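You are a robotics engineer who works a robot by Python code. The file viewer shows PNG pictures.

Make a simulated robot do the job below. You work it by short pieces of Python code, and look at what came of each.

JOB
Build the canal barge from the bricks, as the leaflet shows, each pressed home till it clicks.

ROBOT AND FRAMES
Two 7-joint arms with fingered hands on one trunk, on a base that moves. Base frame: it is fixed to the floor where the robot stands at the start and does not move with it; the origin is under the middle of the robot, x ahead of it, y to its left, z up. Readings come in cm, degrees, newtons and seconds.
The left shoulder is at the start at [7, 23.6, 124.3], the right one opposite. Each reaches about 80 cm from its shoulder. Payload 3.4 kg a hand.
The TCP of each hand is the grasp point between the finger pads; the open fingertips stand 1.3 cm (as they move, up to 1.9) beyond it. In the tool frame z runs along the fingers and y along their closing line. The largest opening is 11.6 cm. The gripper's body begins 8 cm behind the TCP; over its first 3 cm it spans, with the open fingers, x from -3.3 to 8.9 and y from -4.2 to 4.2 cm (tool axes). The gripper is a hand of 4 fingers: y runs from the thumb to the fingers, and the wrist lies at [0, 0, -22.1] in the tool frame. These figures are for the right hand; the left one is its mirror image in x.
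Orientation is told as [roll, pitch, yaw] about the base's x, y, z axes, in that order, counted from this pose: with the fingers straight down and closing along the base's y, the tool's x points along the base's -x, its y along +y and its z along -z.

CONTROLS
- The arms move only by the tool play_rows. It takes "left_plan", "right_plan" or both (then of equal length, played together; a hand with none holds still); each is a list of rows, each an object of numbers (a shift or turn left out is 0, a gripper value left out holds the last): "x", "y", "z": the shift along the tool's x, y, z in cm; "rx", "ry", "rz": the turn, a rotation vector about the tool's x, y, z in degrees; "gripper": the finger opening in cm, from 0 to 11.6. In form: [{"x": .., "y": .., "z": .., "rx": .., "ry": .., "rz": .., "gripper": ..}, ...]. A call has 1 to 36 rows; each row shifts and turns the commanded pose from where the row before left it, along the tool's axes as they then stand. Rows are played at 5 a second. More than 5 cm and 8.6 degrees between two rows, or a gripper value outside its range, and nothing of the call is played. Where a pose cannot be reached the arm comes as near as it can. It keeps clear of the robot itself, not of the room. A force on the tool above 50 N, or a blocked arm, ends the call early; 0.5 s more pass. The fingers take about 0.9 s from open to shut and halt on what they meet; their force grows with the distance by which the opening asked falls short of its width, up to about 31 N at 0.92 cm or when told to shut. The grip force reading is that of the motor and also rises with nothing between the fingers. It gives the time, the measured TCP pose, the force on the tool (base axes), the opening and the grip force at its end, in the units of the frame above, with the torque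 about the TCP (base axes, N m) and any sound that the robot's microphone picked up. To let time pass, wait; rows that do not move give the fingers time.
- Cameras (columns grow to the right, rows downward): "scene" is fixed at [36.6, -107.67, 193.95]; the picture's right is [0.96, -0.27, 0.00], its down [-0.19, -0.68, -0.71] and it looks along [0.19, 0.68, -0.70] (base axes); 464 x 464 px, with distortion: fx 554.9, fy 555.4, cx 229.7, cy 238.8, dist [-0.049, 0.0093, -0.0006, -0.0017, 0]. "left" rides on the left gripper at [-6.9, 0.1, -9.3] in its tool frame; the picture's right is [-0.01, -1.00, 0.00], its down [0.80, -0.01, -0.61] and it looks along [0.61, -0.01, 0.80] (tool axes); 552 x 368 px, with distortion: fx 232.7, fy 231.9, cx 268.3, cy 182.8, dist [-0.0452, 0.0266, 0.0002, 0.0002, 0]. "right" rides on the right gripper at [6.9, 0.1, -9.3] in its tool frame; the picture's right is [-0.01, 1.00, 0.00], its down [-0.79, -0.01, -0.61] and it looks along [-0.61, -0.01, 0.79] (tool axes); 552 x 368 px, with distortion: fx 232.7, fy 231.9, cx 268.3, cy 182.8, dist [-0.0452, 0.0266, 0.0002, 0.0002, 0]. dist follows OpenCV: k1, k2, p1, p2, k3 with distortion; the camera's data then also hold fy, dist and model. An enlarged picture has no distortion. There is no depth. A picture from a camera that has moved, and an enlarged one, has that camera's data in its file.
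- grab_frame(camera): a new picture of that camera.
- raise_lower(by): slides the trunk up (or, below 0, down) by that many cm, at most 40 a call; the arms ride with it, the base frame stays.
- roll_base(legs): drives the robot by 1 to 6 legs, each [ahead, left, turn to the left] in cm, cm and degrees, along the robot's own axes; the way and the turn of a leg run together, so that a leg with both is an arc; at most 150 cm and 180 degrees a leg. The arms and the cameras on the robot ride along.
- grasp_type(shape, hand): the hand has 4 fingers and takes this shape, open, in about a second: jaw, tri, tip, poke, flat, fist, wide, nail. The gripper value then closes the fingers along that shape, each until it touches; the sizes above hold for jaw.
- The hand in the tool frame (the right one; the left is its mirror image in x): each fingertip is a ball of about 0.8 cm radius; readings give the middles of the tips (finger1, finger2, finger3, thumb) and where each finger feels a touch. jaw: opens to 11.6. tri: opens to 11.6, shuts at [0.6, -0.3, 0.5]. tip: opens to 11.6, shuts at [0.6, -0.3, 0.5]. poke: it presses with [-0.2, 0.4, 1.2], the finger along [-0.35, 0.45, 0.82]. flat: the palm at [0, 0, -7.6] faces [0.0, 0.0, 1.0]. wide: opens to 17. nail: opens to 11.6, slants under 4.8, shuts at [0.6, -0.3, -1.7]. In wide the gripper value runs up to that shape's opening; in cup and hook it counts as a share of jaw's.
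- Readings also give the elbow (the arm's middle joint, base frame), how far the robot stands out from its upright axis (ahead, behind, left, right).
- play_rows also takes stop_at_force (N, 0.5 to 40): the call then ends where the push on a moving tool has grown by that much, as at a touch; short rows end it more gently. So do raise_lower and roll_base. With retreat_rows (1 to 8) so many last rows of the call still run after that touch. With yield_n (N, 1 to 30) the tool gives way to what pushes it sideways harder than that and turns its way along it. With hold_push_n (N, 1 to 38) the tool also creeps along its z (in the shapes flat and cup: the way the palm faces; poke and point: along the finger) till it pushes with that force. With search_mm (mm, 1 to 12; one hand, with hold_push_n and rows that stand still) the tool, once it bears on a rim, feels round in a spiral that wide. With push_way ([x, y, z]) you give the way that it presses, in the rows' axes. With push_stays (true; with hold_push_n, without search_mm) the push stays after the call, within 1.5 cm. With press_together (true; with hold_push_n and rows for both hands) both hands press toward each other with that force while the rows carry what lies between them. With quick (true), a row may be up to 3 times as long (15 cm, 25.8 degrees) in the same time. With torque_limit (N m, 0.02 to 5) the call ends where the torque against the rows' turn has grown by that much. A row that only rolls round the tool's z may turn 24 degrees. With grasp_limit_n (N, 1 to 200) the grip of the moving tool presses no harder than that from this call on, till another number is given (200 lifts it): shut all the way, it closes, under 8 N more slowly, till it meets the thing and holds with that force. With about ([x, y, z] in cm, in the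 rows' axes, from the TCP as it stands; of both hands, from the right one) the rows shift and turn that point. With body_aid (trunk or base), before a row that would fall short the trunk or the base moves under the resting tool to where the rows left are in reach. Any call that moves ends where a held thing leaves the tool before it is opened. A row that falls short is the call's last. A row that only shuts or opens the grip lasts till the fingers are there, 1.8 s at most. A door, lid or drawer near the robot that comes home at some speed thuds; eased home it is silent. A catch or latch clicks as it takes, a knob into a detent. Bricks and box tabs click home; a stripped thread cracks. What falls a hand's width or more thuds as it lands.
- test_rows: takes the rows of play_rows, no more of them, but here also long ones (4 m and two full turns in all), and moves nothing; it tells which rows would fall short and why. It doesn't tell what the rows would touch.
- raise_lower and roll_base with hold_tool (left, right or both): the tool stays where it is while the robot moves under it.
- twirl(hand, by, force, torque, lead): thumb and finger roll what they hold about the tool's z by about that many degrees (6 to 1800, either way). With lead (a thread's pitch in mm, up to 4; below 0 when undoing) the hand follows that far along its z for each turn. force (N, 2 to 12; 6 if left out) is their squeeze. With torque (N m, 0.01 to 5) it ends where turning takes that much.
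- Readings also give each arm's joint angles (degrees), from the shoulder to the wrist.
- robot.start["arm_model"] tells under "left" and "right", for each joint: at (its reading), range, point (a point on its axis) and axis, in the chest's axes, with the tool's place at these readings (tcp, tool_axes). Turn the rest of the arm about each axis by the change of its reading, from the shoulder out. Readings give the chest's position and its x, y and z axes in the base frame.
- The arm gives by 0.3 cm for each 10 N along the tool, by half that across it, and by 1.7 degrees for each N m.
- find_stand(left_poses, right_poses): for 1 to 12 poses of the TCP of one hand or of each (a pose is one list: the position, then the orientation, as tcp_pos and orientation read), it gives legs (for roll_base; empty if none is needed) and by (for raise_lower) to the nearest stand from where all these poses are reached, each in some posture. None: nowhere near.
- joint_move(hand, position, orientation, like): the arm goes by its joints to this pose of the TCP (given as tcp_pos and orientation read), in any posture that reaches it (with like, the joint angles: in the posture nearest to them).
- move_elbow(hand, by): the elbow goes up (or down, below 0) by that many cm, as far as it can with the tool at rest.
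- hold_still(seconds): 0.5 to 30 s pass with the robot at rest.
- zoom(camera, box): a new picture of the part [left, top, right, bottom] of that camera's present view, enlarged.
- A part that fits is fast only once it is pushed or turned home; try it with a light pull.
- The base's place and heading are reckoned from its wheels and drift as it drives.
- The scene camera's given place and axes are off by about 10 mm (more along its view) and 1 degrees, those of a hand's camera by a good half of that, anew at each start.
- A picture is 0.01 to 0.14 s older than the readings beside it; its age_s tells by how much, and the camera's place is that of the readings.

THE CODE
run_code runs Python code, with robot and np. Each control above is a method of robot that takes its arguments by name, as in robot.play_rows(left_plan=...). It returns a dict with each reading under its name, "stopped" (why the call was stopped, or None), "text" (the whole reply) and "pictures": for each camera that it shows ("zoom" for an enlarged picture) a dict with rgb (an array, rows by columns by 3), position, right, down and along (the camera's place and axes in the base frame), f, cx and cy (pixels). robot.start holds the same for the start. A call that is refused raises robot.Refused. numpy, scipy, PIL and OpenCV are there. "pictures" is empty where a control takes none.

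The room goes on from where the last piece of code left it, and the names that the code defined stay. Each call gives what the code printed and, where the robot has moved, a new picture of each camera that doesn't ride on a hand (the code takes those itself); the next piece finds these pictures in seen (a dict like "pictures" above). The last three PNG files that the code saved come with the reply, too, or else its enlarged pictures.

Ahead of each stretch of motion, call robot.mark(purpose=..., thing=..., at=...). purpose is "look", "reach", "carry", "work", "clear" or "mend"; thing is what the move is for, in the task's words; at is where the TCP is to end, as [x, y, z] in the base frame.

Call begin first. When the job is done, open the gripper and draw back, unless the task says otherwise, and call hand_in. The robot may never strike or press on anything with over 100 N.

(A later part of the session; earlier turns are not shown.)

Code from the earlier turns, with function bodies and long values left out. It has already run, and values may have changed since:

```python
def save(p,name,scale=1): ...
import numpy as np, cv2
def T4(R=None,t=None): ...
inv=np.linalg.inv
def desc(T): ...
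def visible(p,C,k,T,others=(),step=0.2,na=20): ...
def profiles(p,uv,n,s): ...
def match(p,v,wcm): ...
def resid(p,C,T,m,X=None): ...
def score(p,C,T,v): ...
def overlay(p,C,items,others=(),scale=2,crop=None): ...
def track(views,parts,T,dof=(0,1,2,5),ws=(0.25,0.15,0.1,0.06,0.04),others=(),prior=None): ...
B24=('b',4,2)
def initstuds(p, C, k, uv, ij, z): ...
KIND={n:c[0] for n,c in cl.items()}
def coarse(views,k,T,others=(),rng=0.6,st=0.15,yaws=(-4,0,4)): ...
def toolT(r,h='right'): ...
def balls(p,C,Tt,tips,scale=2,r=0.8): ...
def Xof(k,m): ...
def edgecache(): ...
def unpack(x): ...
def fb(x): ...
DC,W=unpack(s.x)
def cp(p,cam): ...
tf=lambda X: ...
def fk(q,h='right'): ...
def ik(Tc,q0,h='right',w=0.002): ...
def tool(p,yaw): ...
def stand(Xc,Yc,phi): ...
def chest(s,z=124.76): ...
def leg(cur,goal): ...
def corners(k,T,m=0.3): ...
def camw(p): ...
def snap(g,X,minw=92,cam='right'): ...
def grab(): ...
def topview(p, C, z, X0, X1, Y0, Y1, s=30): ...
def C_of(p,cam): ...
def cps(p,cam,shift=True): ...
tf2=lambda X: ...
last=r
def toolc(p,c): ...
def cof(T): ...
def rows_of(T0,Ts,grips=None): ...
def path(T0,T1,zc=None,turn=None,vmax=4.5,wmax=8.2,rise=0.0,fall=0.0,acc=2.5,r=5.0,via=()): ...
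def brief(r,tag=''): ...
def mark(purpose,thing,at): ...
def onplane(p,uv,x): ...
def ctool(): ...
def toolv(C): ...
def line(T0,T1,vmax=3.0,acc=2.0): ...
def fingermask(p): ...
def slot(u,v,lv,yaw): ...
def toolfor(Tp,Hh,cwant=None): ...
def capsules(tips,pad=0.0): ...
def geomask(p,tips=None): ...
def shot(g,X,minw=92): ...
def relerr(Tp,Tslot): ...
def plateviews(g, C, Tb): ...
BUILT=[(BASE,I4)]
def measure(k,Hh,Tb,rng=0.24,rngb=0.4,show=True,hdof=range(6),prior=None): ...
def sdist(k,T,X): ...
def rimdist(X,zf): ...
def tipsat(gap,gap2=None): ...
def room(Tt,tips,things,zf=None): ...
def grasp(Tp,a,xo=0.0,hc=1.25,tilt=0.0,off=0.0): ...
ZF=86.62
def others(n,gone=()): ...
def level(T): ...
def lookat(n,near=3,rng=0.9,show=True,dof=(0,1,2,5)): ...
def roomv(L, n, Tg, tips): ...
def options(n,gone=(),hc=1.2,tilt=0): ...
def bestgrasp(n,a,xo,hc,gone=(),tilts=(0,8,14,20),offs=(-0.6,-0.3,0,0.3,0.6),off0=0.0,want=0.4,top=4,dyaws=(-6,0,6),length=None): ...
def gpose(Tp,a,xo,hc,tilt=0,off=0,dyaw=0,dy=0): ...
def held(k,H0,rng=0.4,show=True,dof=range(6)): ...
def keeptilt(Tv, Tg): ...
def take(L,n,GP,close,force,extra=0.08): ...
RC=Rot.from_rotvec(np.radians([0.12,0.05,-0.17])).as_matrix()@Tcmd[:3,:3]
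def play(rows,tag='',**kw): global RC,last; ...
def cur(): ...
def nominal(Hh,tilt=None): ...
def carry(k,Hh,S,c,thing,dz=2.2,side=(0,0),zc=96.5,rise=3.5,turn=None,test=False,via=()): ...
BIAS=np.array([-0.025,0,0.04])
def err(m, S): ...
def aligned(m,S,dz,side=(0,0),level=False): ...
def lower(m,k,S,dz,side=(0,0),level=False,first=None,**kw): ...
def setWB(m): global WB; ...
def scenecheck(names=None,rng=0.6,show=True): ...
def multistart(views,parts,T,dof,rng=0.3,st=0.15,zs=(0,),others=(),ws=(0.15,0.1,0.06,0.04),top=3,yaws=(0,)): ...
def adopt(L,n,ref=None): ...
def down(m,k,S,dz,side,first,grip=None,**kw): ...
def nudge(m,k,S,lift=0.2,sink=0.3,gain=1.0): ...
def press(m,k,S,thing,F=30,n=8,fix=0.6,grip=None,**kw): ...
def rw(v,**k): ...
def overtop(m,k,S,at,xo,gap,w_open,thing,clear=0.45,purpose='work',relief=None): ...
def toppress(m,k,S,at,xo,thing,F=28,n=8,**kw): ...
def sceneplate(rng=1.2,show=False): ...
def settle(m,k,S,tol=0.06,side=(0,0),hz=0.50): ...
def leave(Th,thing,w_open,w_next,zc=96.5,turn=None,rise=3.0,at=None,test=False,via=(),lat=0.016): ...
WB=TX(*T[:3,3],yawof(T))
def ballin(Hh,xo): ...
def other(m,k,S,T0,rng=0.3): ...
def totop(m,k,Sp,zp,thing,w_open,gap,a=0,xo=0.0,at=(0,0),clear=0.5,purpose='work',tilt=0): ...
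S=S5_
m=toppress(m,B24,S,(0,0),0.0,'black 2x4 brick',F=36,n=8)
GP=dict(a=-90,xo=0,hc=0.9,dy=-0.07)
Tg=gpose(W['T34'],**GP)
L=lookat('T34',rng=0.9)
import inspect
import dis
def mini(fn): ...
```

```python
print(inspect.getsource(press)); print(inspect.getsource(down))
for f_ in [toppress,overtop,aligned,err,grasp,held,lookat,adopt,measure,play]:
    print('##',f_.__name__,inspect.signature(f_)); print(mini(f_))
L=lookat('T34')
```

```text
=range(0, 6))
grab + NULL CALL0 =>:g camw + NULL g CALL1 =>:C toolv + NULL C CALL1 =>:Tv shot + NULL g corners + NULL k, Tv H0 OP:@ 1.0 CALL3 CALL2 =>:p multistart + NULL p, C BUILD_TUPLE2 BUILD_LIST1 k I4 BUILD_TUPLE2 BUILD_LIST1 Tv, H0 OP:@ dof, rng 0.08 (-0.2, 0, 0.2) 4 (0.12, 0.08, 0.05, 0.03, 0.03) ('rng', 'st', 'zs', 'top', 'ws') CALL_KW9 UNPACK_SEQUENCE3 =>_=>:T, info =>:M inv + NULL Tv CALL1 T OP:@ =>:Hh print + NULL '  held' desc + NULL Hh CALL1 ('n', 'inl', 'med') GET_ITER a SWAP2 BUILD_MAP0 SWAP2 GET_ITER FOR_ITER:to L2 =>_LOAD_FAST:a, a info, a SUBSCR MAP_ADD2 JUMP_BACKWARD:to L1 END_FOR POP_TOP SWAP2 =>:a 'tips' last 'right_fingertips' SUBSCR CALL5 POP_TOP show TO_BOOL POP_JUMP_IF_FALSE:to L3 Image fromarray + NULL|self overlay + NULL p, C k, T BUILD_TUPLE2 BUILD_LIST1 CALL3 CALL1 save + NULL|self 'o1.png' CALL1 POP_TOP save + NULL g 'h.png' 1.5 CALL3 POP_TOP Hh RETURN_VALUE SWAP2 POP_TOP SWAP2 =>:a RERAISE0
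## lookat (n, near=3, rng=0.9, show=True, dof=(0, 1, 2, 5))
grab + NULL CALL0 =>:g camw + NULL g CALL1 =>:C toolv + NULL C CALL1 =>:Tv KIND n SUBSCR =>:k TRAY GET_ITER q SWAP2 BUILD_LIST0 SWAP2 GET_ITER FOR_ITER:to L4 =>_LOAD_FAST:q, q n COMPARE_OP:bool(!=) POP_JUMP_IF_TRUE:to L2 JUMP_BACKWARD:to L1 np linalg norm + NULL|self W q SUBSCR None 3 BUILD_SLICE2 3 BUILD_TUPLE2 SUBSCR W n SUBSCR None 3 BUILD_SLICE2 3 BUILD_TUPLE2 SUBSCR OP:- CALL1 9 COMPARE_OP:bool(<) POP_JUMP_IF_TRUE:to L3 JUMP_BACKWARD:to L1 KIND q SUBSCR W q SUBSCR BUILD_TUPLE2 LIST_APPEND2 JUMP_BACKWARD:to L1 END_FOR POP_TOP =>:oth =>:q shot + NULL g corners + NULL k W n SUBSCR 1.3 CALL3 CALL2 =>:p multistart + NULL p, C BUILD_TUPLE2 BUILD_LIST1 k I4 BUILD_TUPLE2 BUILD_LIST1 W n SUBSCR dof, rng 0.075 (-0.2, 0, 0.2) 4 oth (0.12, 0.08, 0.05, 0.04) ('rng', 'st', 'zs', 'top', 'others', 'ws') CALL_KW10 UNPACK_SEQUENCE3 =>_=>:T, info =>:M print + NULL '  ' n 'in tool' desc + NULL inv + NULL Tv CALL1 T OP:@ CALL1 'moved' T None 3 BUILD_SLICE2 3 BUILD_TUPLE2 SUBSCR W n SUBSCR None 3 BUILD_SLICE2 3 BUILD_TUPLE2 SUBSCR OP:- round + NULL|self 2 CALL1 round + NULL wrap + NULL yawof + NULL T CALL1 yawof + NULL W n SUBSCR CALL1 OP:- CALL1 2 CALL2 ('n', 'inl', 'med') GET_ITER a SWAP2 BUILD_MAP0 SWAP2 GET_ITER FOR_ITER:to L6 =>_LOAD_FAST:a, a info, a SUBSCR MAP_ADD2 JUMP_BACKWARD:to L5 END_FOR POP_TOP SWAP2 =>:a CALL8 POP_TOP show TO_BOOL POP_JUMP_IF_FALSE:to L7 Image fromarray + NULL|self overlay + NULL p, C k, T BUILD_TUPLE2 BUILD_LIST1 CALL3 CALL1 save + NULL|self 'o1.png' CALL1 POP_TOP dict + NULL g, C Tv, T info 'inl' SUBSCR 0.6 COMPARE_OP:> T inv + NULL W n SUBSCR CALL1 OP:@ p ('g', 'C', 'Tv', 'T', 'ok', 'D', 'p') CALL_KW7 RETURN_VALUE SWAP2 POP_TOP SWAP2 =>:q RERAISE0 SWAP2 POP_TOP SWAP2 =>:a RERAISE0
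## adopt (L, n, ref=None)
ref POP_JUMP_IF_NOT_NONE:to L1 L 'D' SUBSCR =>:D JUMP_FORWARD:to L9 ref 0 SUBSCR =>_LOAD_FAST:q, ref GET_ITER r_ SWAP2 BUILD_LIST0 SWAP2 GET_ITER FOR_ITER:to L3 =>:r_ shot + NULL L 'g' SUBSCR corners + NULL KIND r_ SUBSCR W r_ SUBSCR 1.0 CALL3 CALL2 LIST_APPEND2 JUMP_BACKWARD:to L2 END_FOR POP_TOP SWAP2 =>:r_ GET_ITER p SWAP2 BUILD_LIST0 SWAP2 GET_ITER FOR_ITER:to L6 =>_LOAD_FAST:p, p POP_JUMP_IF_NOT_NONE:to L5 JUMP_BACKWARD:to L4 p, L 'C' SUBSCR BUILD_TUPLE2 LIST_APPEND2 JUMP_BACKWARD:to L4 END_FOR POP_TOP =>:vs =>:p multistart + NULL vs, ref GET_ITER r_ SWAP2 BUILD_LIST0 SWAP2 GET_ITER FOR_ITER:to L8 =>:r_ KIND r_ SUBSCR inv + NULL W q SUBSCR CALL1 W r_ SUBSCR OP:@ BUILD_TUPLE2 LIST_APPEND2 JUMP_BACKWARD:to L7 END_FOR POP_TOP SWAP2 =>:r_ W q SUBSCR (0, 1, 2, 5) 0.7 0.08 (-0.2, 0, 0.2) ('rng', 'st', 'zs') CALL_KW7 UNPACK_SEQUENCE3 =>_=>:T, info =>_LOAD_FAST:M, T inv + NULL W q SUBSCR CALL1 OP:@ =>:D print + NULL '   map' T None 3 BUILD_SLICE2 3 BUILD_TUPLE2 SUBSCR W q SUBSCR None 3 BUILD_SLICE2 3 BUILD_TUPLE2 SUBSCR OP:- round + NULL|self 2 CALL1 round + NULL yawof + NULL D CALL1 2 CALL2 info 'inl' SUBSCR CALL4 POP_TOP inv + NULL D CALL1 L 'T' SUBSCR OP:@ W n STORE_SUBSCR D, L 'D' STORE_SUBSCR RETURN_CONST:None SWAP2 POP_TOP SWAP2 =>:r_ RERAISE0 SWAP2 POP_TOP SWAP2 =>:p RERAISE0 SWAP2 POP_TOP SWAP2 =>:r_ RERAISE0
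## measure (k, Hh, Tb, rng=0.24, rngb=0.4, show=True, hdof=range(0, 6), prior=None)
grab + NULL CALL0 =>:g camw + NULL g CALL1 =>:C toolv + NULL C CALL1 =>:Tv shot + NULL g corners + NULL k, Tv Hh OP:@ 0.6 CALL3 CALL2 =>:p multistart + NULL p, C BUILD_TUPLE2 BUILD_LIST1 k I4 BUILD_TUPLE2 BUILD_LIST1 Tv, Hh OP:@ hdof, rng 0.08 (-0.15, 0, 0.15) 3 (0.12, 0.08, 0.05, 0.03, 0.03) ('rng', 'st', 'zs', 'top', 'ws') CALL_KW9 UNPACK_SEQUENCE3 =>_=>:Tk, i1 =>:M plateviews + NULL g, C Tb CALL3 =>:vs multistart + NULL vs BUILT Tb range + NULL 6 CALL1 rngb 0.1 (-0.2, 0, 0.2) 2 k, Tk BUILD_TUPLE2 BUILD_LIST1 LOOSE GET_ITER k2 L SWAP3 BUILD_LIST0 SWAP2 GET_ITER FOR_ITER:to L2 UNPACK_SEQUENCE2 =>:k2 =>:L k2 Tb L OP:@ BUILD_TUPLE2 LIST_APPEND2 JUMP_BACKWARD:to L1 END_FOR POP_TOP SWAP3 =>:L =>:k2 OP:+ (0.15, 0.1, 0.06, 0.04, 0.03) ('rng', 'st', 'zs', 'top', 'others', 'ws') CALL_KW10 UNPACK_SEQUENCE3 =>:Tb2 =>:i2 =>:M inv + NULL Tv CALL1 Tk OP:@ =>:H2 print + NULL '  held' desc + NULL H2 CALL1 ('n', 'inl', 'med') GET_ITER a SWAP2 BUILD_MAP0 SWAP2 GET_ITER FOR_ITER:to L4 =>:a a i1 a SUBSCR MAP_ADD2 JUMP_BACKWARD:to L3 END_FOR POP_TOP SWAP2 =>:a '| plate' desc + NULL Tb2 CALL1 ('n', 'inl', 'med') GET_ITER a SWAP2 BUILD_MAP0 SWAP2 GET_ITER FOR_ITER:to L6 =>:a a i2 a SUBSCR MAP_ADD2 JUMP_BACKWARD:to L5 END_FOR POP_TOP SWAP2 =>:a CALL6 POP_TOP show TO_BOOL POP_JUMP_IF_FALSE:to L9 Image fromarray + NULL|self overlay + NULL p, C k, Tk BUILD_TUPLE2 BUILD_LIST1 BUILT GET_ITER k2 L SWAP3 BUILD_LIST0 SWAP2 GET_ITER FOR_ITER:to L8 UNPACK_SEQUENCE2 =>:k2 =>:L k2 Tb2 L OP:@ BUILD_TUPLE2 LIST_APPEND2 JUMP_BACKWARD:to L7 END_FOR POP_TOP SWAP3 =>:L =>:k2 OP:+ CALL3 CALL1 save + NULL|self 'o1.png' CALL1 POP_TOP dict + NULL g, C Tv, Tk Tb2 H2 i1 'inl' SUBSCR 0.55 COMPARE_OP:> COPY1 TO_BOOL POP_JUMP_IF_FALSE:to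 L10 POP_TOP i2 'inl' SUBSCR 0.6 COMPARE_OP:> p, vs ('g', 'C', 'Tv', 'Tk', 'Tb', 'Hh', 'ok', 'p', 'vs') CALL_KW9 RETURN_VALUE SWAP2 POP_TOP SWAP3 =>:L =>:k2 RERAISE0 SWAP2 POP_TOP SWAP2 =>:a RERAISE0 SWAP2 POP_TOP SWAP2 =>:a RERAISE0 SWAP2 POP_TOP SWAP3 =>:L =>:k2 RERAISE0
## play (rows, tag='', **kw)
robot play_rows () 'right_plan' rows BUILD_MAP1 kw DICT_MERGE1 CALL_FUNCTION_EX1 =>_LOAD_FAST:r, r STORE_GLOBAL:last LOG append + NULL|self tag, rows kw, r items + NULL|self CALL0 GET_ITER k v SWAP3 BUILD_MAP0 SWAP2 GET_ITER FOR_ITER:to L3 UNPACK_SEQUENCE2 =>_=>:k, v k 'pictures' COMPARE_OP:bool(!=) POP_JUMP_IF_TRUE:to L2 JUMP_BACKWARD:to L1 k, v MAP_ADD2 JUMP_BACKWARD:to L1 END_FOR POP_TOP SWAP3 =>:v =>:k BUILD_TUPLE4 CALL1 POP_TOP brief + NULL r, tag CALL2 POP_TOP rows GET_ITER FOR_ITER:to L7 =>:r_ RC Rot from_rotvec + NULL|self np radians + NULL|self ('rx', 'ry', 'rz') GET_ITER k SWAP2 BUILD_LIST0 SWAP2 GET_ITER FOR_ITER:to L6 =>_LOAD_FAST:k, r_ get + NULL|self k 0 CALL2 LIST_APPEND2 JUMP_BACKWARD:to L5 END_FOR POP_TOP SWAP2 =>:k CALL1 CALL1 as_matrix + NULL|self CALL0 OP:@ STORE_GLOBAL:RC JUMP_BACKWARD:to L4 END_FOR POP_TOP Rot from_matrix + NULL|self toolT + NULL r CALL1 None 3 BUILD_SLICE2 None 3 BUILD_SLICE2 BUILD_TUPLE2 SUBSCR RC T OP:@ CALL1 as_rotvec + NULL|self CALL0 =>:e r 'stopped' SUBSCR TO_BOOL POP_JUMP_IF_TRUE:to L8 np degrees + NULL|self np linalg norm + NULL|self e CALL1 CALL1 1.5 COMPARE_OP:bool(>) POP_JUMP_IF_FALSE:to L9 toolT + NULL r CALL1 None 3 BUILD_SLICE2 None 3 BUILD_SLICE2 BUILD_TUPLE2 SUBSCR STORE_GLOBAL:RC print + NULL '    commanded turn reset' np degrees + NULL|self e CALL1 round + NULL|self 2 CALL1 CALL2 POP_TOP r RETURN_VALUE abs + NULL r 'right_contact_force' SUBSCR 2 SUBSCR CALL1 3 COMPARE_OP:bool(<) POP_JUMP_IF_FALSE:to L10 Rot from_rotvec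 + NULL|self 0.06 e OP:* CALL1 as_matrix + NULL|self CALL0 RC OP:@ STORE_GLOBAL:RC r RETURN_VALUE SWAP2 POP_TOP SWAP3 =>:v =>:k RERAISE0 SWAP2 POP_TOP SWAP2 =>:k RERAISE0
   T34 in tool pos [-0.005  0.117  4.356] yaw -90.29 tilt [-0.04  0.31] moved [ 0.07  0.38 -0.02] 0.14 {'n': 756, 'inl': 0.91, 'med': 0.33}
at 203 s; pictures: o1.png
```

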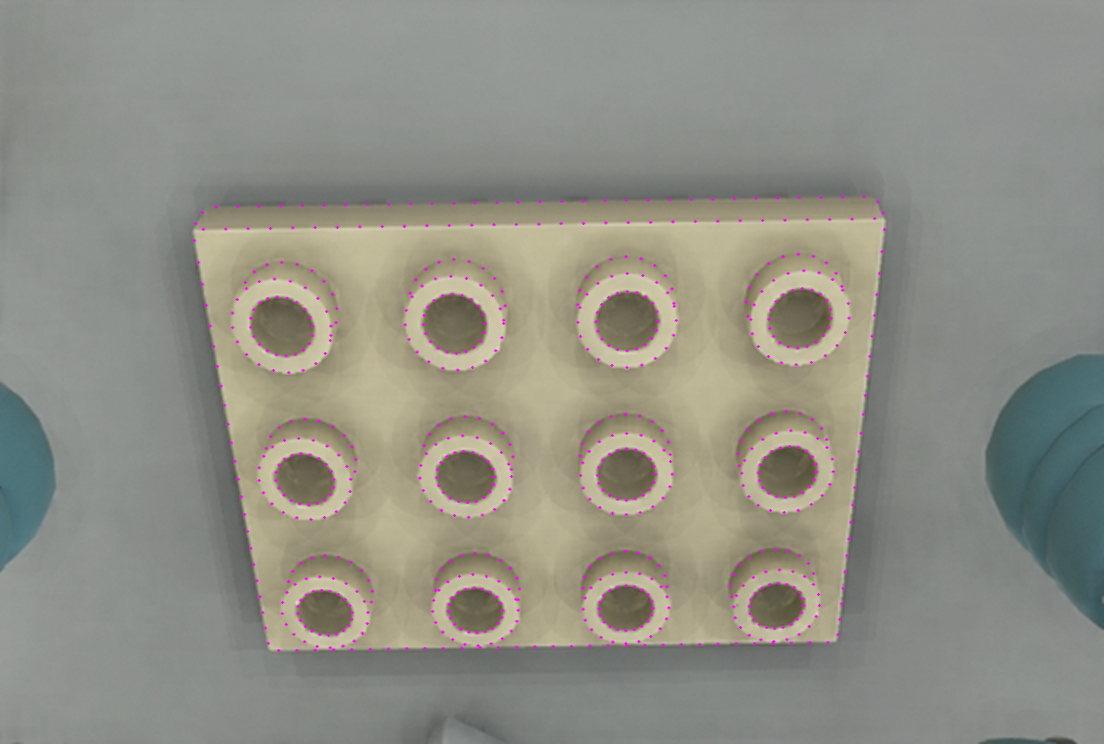

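```python
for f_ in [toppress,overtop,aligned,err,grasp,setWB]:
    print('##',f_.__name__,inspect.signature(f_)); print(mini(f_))
print(BIAS, KIND, [ (k,desc(S)) for k,S in BUILT])
save(L['g'],'h.png',2)
save(seen['scene'] if 'scene' in seen else robot.grab_frame(camera='scene')['pictures']['scene'],'s.png',2)
```

```text
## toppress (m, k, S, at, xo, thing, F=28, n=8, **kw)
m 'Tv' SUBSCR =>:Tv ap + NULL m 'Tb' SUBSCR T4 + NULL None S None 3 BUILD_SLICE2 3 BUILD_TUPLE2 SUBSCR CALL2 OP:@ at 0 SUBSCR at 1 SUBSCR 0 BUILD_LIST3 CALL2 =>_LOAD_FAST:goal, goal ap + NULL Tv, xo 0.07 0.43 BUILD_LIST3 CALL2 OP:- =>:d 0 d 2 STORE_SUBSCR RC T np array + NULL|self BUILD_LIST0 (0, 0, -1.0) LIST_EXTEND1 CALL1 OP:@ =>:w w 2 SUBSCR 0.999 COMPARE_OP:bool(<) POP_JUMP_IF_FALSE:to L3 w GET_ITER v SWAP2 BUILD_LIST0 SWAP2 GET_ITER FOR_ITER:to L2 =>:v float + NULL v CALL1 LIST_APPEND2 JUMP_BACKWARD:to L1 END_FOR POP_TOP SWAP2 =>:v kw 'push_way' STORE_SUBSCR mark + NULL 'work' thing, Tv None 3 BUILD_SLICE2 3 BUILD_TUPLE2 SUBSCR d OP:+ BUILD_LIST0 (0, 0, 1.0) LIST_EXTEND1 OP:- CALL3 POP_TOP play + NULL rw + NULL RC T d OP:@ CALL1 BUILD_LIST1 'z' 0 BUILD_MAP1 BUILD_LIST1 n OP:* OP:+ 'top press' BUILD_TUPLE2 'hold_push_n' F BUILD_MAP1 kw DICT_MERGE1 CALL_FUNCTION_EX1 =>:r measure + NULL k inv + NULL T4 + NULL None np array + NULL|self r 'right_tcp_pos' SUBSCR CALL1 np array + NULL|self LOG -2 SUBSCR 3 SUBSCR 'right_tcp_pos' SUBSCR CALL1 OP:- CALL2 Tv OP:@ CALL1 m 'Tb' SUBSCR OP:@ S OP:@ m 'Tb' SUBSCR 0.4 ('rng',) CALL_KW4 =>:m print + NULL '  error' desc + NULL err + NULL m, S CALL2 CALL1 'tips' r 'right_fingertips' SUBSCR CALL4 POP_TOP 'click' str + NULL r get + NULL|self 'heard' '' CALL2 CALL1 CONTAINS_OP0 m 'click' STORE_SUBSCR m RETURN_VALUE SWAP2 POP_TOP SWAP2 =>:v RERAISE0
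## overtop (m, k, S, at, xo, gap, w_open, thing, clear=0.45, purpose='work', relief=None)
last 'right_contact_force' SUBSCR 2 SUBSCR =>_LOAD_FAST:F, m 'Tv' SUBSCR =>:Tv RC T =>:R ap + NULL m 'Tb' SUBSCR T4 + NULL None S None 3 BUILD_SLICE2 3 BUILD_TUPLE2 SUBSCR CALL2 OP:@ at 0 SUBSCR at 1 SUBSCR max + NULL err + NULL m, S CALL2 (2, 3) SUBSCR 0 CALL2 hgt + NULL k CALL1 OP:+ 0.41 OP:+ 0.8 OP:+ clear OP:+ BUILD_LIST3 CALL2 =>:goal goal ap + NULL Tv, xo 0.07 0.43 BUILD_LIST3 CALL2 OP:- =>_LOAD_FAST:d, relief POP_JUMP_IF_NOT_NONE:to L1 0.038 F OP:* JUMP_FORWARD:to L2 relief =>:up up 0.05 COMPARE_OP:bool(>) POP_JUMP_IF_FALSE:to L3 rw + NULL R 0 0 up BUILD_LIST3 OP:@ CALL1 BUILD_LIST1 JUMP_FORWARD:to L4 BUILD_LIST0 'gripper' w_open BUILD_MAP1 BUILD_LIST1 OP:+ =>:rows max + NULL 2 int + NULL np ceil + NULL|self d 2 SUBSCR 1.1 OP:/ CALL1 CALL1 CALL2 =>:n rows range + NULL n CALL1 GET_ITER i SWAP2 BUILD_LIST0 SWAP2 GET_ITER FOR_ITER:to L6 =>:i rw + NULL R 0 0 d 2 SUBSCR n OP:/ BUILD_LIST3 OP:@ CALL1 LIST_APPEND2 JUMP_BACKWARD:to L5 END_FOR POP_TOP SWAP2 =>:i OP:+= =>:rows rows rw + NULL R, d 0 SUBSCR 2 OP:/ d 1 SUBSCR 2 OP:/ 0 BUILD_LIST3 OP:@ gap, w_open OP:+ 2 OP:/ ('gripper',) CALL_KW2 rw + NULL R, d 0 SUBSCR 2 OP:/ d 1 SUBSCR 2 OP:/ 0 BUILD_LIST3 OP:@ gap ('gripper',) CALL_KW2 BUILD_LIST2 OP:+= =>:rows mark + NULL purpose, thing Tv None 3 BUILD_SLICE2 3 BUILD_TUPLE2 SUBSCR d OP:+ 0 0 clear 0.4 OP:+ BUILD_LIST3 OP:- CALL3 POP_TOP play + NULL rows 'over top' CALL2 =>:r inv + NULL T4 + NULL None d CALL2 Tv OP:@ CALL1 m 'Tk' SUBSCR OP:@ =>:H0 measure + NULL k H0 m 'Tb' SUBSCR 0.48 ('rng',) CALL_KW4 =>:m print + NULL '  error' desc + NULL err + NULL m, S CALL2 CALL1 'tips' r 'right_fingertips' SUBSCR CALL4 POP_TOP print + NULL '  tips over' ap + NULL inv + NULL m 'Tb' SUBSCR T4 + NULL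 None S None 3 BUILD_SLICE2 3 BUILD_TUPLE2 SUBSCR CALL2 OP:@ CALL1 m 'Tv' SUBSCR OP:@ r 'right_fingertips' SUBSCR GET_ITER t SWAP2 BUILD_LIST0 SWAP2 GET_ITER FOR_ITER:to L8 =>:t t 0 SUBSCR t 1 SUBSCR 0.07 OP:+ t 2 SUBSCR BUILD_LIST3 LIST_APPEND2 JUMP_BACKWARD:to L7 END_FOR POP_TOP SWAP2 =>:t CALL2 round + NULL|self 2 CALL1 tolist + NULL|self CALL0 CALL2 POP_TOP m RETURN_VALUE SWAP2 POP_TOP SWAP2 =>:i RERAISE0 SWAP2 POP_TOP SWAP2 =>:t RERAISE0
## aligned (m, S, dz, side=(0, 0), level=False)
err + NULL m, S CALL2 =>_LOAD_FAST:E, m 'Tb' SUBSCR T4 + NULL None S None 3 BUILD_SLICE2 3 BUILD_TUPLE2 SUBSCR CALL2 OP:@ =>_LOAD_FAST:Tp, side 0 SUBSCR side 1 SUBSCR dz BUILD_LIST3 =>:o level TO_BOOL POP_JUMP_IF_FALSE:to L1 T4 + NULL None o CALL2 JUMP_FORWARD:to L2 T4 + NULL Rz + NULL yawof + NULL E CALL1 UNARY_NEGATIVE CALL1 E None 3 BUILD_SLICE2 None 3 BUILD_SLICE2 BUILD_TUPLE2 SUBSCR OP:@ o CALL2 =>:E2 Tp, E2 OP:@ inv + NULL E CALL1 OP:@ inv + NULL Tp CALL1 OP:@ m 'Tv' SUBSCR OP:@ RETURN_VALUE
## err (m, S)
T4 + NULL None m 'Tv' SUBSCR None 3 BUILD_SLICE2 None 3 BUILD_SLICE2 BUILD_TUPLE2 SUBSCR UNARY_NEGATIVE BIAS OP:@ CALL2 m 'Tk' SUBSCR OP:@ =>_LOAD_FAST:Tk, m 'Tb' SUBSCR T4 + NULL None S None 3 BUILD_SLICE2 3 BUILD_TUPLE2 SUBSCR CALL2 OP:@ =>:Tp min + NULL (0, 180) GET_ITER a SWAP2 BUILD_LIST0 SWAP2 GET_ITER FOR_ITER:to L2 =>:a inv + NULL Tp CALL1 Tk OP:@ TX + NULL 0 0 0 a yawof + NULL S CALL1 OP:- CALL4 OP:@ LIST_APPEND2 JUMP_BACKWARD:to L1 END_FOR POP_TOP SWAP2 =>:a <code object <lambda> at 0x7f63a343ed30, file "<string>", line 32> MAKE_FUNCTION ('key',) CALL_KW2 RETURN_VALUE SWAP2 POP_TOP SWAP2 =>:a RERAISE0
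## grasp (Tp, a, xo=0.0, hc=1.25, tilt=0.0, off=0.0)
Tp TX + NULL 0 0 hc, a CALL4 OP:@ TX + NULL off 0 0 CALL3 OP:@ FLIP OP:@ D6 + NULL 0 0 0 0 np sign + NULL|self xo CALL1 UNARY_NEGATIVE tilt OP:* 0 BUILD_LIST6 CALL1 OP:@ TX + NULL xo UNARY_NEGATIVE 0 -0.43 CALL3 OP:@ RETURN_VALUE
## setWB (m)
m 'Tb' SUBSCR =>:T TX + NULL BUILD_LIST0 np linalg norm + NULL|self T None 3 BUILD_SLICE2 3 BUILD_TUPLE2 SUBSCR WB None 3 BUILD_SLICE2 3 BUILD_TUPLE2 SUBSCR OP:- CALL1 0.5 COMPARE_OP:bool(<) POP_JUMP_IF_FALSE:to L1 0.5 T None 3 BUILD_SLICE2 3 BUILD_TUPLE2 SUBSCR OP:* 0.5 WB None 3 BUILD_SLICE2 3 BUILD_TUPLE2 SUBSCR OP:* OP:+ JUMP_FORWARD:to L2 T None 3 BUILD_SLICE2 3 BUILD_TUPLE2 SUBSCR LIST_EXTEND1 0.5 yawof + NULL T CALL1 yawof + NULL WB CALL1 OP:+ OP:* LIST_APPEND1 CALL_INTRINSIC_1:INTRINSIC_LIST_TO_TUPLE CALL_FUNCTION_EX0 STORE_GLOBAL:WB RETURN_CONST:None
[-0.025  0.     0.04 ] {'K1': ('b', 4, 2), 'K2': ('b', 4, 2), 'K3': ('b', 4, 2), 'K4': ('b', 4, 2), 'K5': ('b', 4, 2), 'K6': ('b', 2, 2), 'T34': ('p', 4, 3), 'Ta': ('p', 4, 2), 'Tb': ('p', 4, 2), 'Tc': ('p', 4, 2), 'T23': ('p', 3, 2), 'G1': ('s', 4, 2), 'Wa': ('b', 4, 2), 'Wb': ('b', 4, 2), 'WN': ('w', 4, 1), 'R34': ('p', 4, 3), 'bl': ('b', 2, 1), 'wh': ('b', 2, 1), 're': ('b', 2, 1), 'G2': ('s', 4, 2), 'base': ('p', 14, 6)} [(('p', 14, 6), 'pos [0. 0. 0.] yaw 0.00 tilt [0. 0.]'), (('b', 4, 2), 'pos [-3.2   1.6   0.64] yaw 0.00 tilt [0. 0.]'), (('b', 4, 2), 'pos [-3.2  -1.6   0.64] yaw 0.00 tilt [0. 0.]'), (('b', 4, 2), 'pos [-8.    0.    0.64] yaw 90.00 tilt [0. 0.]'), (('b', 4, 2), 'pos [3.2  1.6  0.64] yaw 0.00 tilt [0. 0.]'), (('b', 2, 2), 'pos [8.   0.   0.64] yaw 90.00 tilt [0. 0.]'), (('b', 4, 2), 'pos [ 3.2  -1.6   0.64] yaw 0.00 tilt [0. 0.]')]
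at 203 s; pictures: h.png, s.png
```

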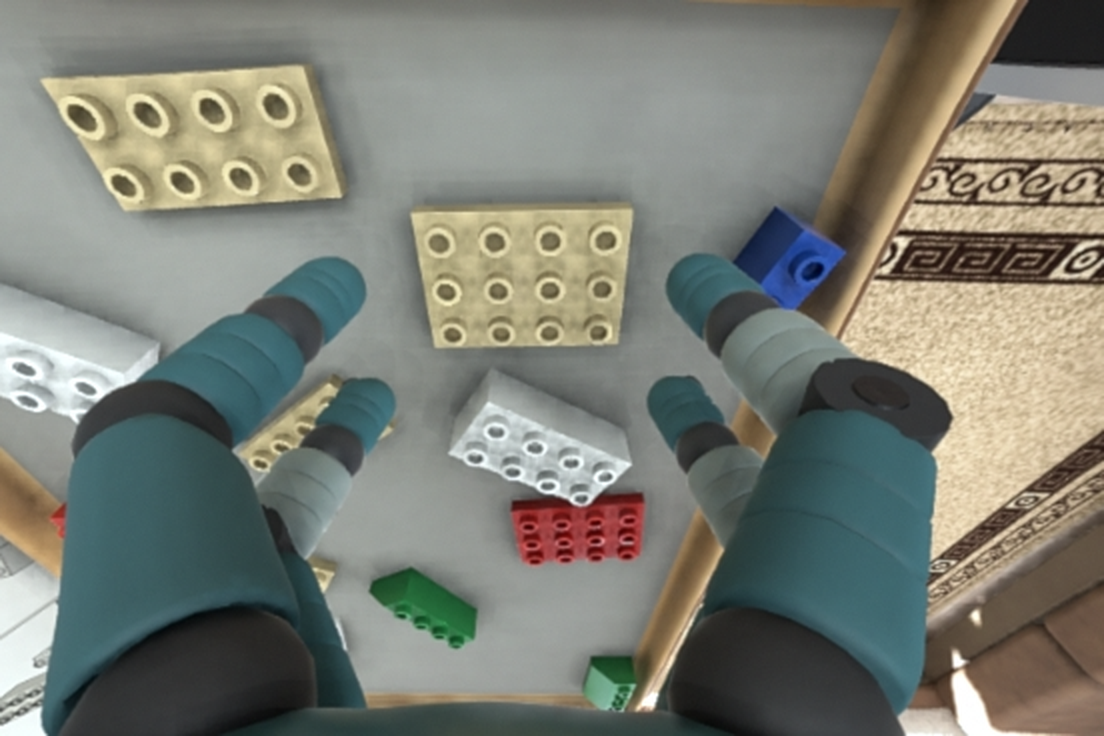

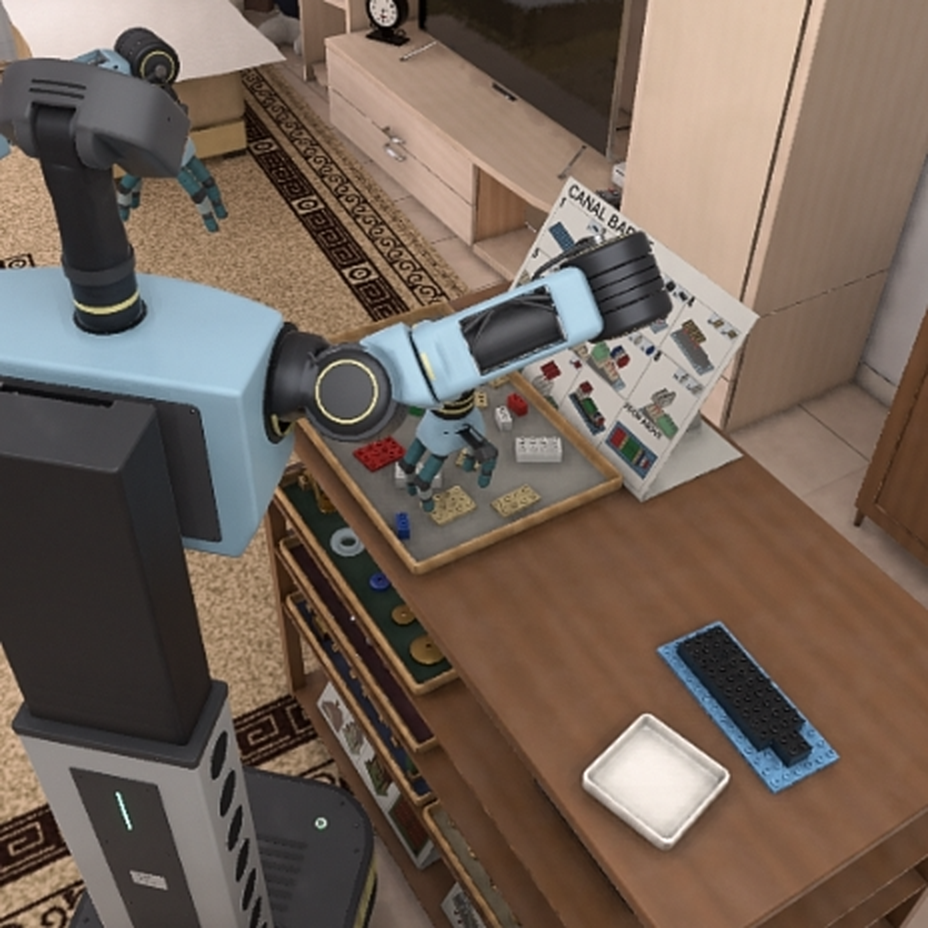

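```python
def takeflat(L,n,GP,close,force,h0=1.25,push=3,nrows=3):
    Tv=L['Tv']; Tg=keeptilt(Tv,gpose(L['T'],**dict(GP,hc=h0)))
    mid=np.r_[Tg[:2,3],Tv[2,3]-0.25*(Tv[2,3]-Tg[2,3])]
    play(rows_of(Tv,path(Tv,Tg,via=[mid],vmax=2.0,acc=1.5)),'down to '+n)
    z0=last['right_tcp_pos'][2]; w=RC.T@np.array([0,0,-1.]); kw={} if w[2]>0.999 else dict(push_way=[float(v) for v in w])
    r=play([{'z':0}]*nrows+[{'gripper':close}],'pinch '+n,hold_push_n=push,grasp_limit_n=force,**kw)
    print('  sank',round(z0-r['right_tcp_pos'][2],2), r['text'][:600])
    Tg2=T4(None,[0,0,r['right_tcp_pos'][2]-z0])@Tg
    return held(KIND[n],inv(Tg2)@L['T'])
Tg=keeptilt(L['Tv'],gpose(L['T'],**GP)); print(desc(Tg),desc(L['Tv']))
mark('reach','tan 3x4 plate',Tg[:3,3])
Hh=takeflat(L,'T34',GP,5.0,5)
print(ballin(Hh,0))
```

```text
pos [65.665 -4.066 87.94 ] yaw -72.10 tilt [-0.31 -0.05] pos [65.735 -4.053 90.965] yaw -72.39 tilt [-0.31 -0.05]
down to T34 t 204.1 stopped None | tcp [65.68, -4.12, 88.38] [0.3, 0.1, 107.5] F [-0.8, -0.2, -0.2] Tq [0.03, 0.03, -0.01] gap 7.2 grip 0.1 q [-48, 121, 11, 133, -103, 47, 110]
     {"right joints allow a turn about the tool's z of": [70.0, -290.0]}
pinch T34 t 206.2 stopped None | tcp [65.6, -4.33, 88.09] [0.2, 0.0, 107.5] F [-0.1, 0.3, 3.8] Tq [0.04, 0.01, -0.02] gap 5.23 grip 5.2 q [-49, 121, 11, 132, -104, 46, 110]
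     {'right_mean force': [0.12, -0.08, 1.14], 'right_touch': [[1.77, 2.89, 0.83], [-1.67, 2.9, 0.72], [-1.69, -3.0, 0.8], [1.81, -2.93, 0.76]], "right joints allow a turn about the tool's z of": [70.0, -290.0]}
  sank 0.29 time_s: 206.2
left_tcp_pos: [35.96, 37.36, 112.87]
left_orientation: [0.1, 0.0, 63.2]
left_contact_force: [0.1, -0.6, 0.7]
left_mean force: [0.1, -0.16, 0.04]
left_wrist_torque: [0.01, 0.02, 0.01]
left_finger_gap: 11.58
left_grip_force: 0.1
left_shape: jaw
left_fingertips: [[-1.94, 6.6, 0.48], [1.94, 6.65, 0.47], [1.91, -6.52, 0.47], [-1.9, -6.54, 0.59]]
left_joint angles: [101.7, 30.9, -89.9, 73.4, -81.5, 98.6, -46.8]
left_elbow: [8.36, 25.69, 129.53]
right_tcp_pos: [65.6, -4.33, 88.09]
right_orientation: [0.2, 0.0, 107.5]
right_contact_force: [-0.1, 0.3, 3.8]
right_mean force: [0.12, -0.08, 
  held pos [-0.033  0.022  1.583] yaw -90.42 tilt [-0.05  0.32] {'n': 653, 'inl': 0.91, 'med': 0.34} tips [[1.91, 3.4, 0.56], [-1.88, 3.34, 0.4], [-1.91, -3.35, 0.38], [1.87, -3.41, 0.33]]
[ 0.03 -0.01  1.13]
at 206 s; pictures: scene, o1.png, h.png
```

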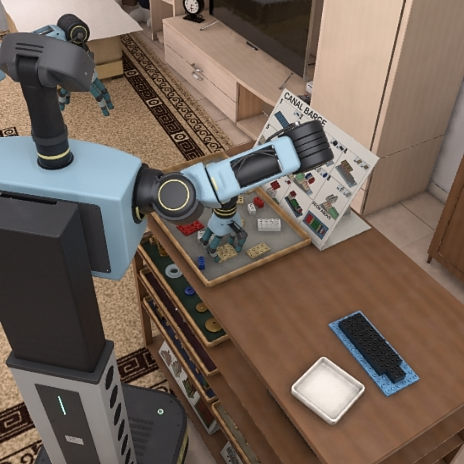

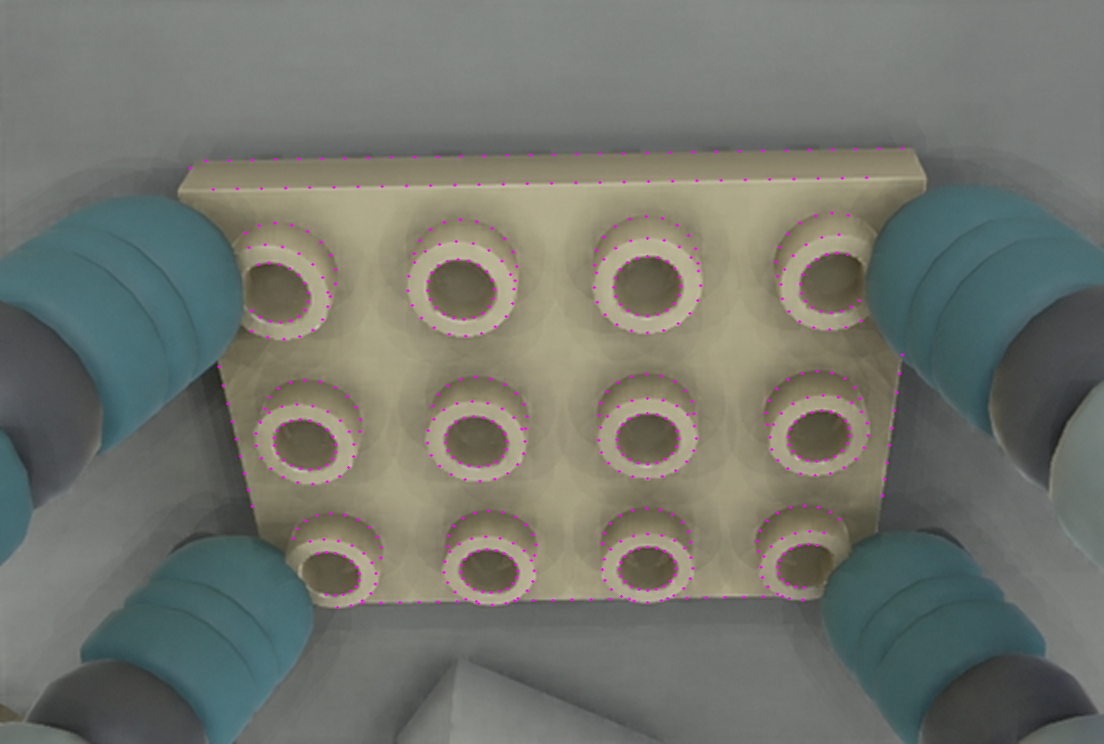

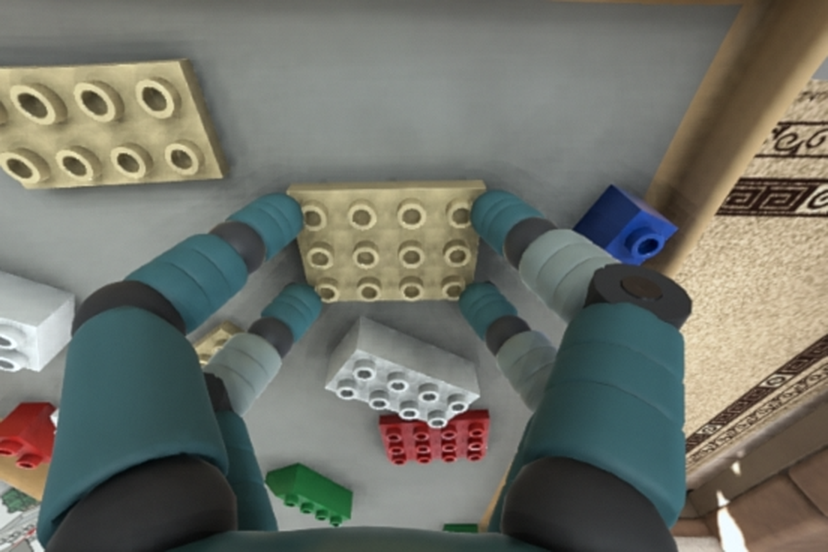

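```python
k=KIND['T34']; S=slot(2.5,3,1,90)
T1=toolfor(WB@S,Hh,-90); mark('carry','tan 3x4 plate',T1[:3,3])
u=RC.T@np.array([0,0,1.])
r=play([rw(u*0.5),rw(u*0.8),rw(u*0.8)],'lift')
Hh=held(k,Hh,rng=0.4); print(ballin(Hh,0))
```

```text
lift t 207.4 stopped stopped in row 3 (right hand): the held thing left the tool; the commanded pose is now the measured one | tcp [65.49, -4.29, 89.29] [0.3, -0.3, 107.7] F [0.1, 0.5, 0.6] Tq [0.02, 0.0, 0.01] gap 4.88 grip 0.1 q [-45, 120, 10, 134, -102, 48, 109]
     {"right joints allow a turn about the tool's z of": [70.0, -280.0], 'stopped in row 3 (right hand)': 'the held thing left the tool; the commanded pose is now the measured one'}
    commanded turn reset [ 0.21  0.35 -0.3 ]
  held pos [-0.055 -0.027  2.628] yaw -91.01 tilt [ 2.87 -0.92] {'n': 707, 'inl': 0.44, 'med': 0.71} tips [[1.93, 3.21, 0.5], [-1.93, 3.14, 0.44], [-1.92, -3.28, 0.53], [1.86, -3.32, 0.55]]
[0.   0.09 2.08]
at 207 s; pictures: scene, o1.png, h.png
```

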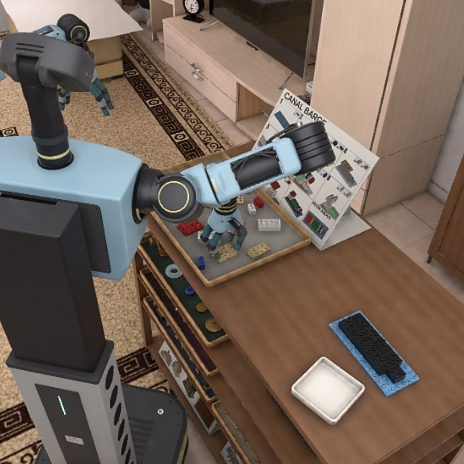

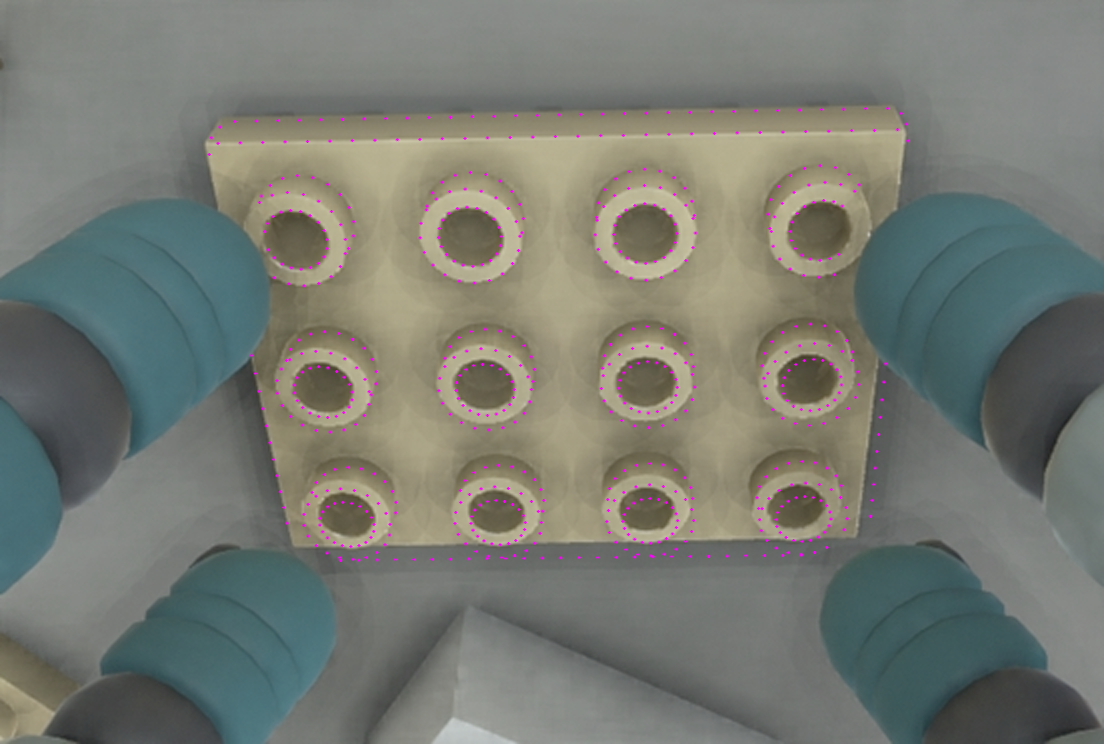

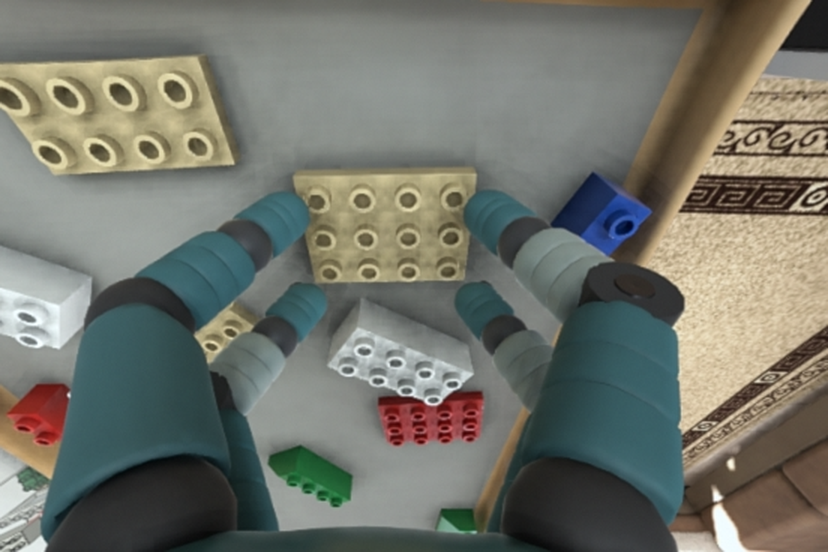

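```python
L=lookat('T34',show=False); Tv=L['Tv']
Tg=keeptilt(Tv,gpose(L['T'],**dict(GP,hc=1.05)))
mark('mend','tan 3x4 plate',Tg[:3,3])
rows=[{'gripper':7.2}]+rows_of(Tv,path(Tv,Tg,vmax=0.7,acc=1.0))+[{'z':0}]*5
r=play(rows[:-5],'down'); r=play(rows[-5:],'to floor',hold_push_n=4)
Hh=held(k,inv(Tg)@L['T']); print(ballin(Hh,0))
```

```text
T34 in tool pos [-0.029 -0.072  2.779] yaw -90.39 tilt [-0.26  0.39] moved [ 0.09  0.3  -0.08] 0.4 {'n': 715, 'inl': 0.92, 'med': 0.31}
down t 209.0 stopped None | tcp [65.56, -4.31, 88.02] [0.3, -0.3, 107.7] F [0.2, -0.9, -0.6] Tq [0.01, -0.02, -0.02] gap 7.14 grip 0.1 q [-49, 120, 11, 133, -104, 47, 110]
     {"right joints allow a turn about the tool's z of": [70.0, -290.0]}
to floor t 210.2 stopped None | tcp [65.53, -4.34, 87.84] [0.1, -0.2, 107.6] F [-0.6, -0.4, 5.0] Tq [-0.07, -0.1, 0.0] gap 7.14 grip 0.1 q [-50, 121, 11, 132, -105, 46, 111]
     {'right_mean force': [-0.12, -0.1, 1.02], 'right_touch': [[1.83, 4.76, 1.27], None, None, [2.02, -4.78, 1.27]], "right joints allow a turn about the tool's z of": [70.0, -290.0]}
  held pos [-0.155  0.013  1.219] yaw -90.38 tilt [-0.22  0.29] {'n': 748, 'inl': 0.92, 'med': 0.3} tips [[1.9, 4.43, 0.53], [-1.93, 4.24, 0.38], [-1.88, -4.28, 0.56], [1.85, -4.41, 0.47]]
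[ 0.02 -0.12  0.69]
at 210 s; pictures: scene, o1.png, h.png
```

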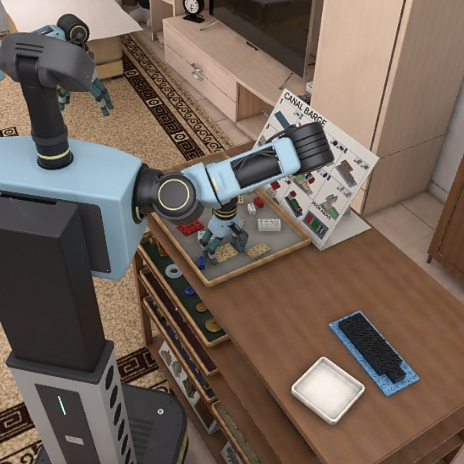

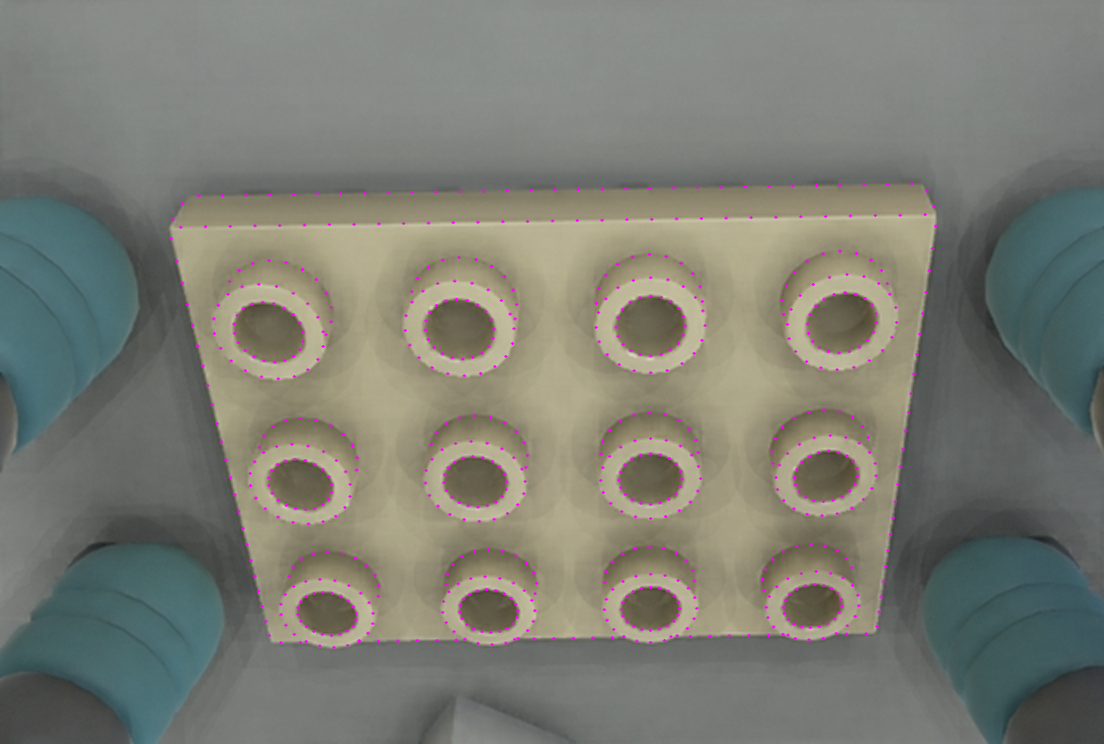

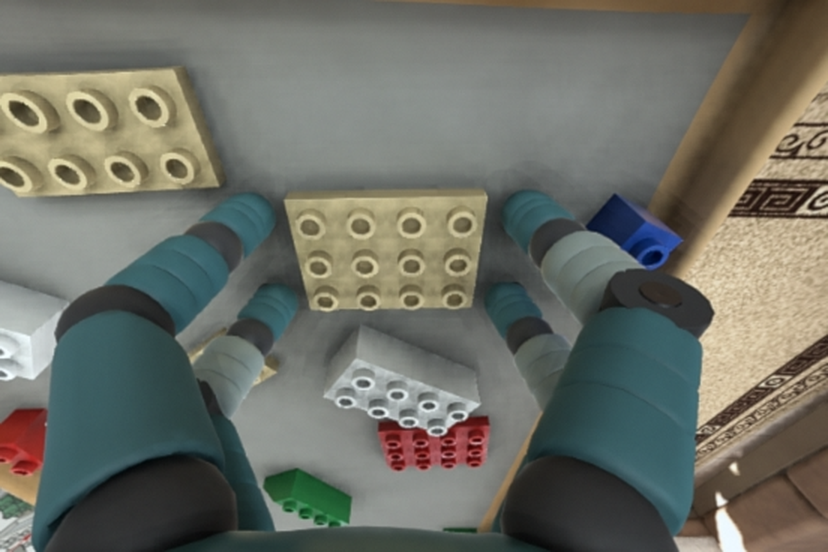

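```python
r=play([{'gripper':5.2}],'pinch',hold_push_n=3,grasp_limit_n=5)
Hh=held(k,Hh,show=False); print(ballin(Hh,0))
if ballin(Hh,0)[2]<0.92:
    mark('carry','tan 3x4 plate',T1[:3,3])
    u=RC.T@np.array([0,0,1.])
    r=play([rw(u*0.5),rw(u*0.8),rw(u*0.8)],'lift')
    Hh=held(k,Hh,rng=0.4); print(ballin(Hh,0))
```

```text
pinch t 211.0 stopped None | tcp [65.66, -4.45, 87.84] [0.0, -0.1, 108.0] F [-0.5, 0.5, 5.3] Tq [-0.04, -0.05, -0.06] gap 6.05 grip 5.2 q [-50, 121, 11, 132, -105, 46, 110]
     {'right_touch': [[1.94, 3.96, 1.17], [-1.89, 3.21, 0.75], [-1.85, -3.26, 0.81], [1.86, -3.81, 1.09]], "right joints allow a turn about the tool's z of": [70.0, -290.0]}
  held pos [-0.169  0.033  1.237] yaw -90.32 tilt [-0.11  0.23] {'n': 715, 'inl': 0.93, 'med': 0.3} tips [[1.93, 3.77, 0.39], [-1.85, 3.85, 0.54], [-1.88, -3.8, 0.54], [1.86, -3.89, 0.51]]
[ 0.05 -0.16  0.7 ]
lift t 212.4 stopped stopped in row 3 (right hand): the held thing left the tool; the commanded pose is now the measured one | tcp [65.63, -4.2, 89.36] [0.2, -0.2, 108.2] F [-0.5, -0.1, -0.1] Tq [0.0, 0.03, 0.0] gap 5.15 grip 0.1 q [-45, 119, 10, 134, -102, 48, 108]
     {"right joints allow a turn about the tool's z of": [70.0, -280.0], 'stopped in row 3 (right hand)': 'the held thing left the tool; the commanded pose is now the measured one'}
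    commanded turn reset [-0.06 -0.13  0.14]
  held pos [-0.831 -0.039  1.702] yaw -90.84 tilt [ 1.84 -0.62] {'n': 668, 'inl': 0.25, 'med': 0.83} tips [[1.86, 3.36, 0.4], [-1.92, 3.31, 0.42], [-1.95, -3.29, 0.45], [1.96, -3.47, 0.32]]
[-0.04 -0.75  1.29]
at 212 s; pictures: scene, o1.png, h.png
```

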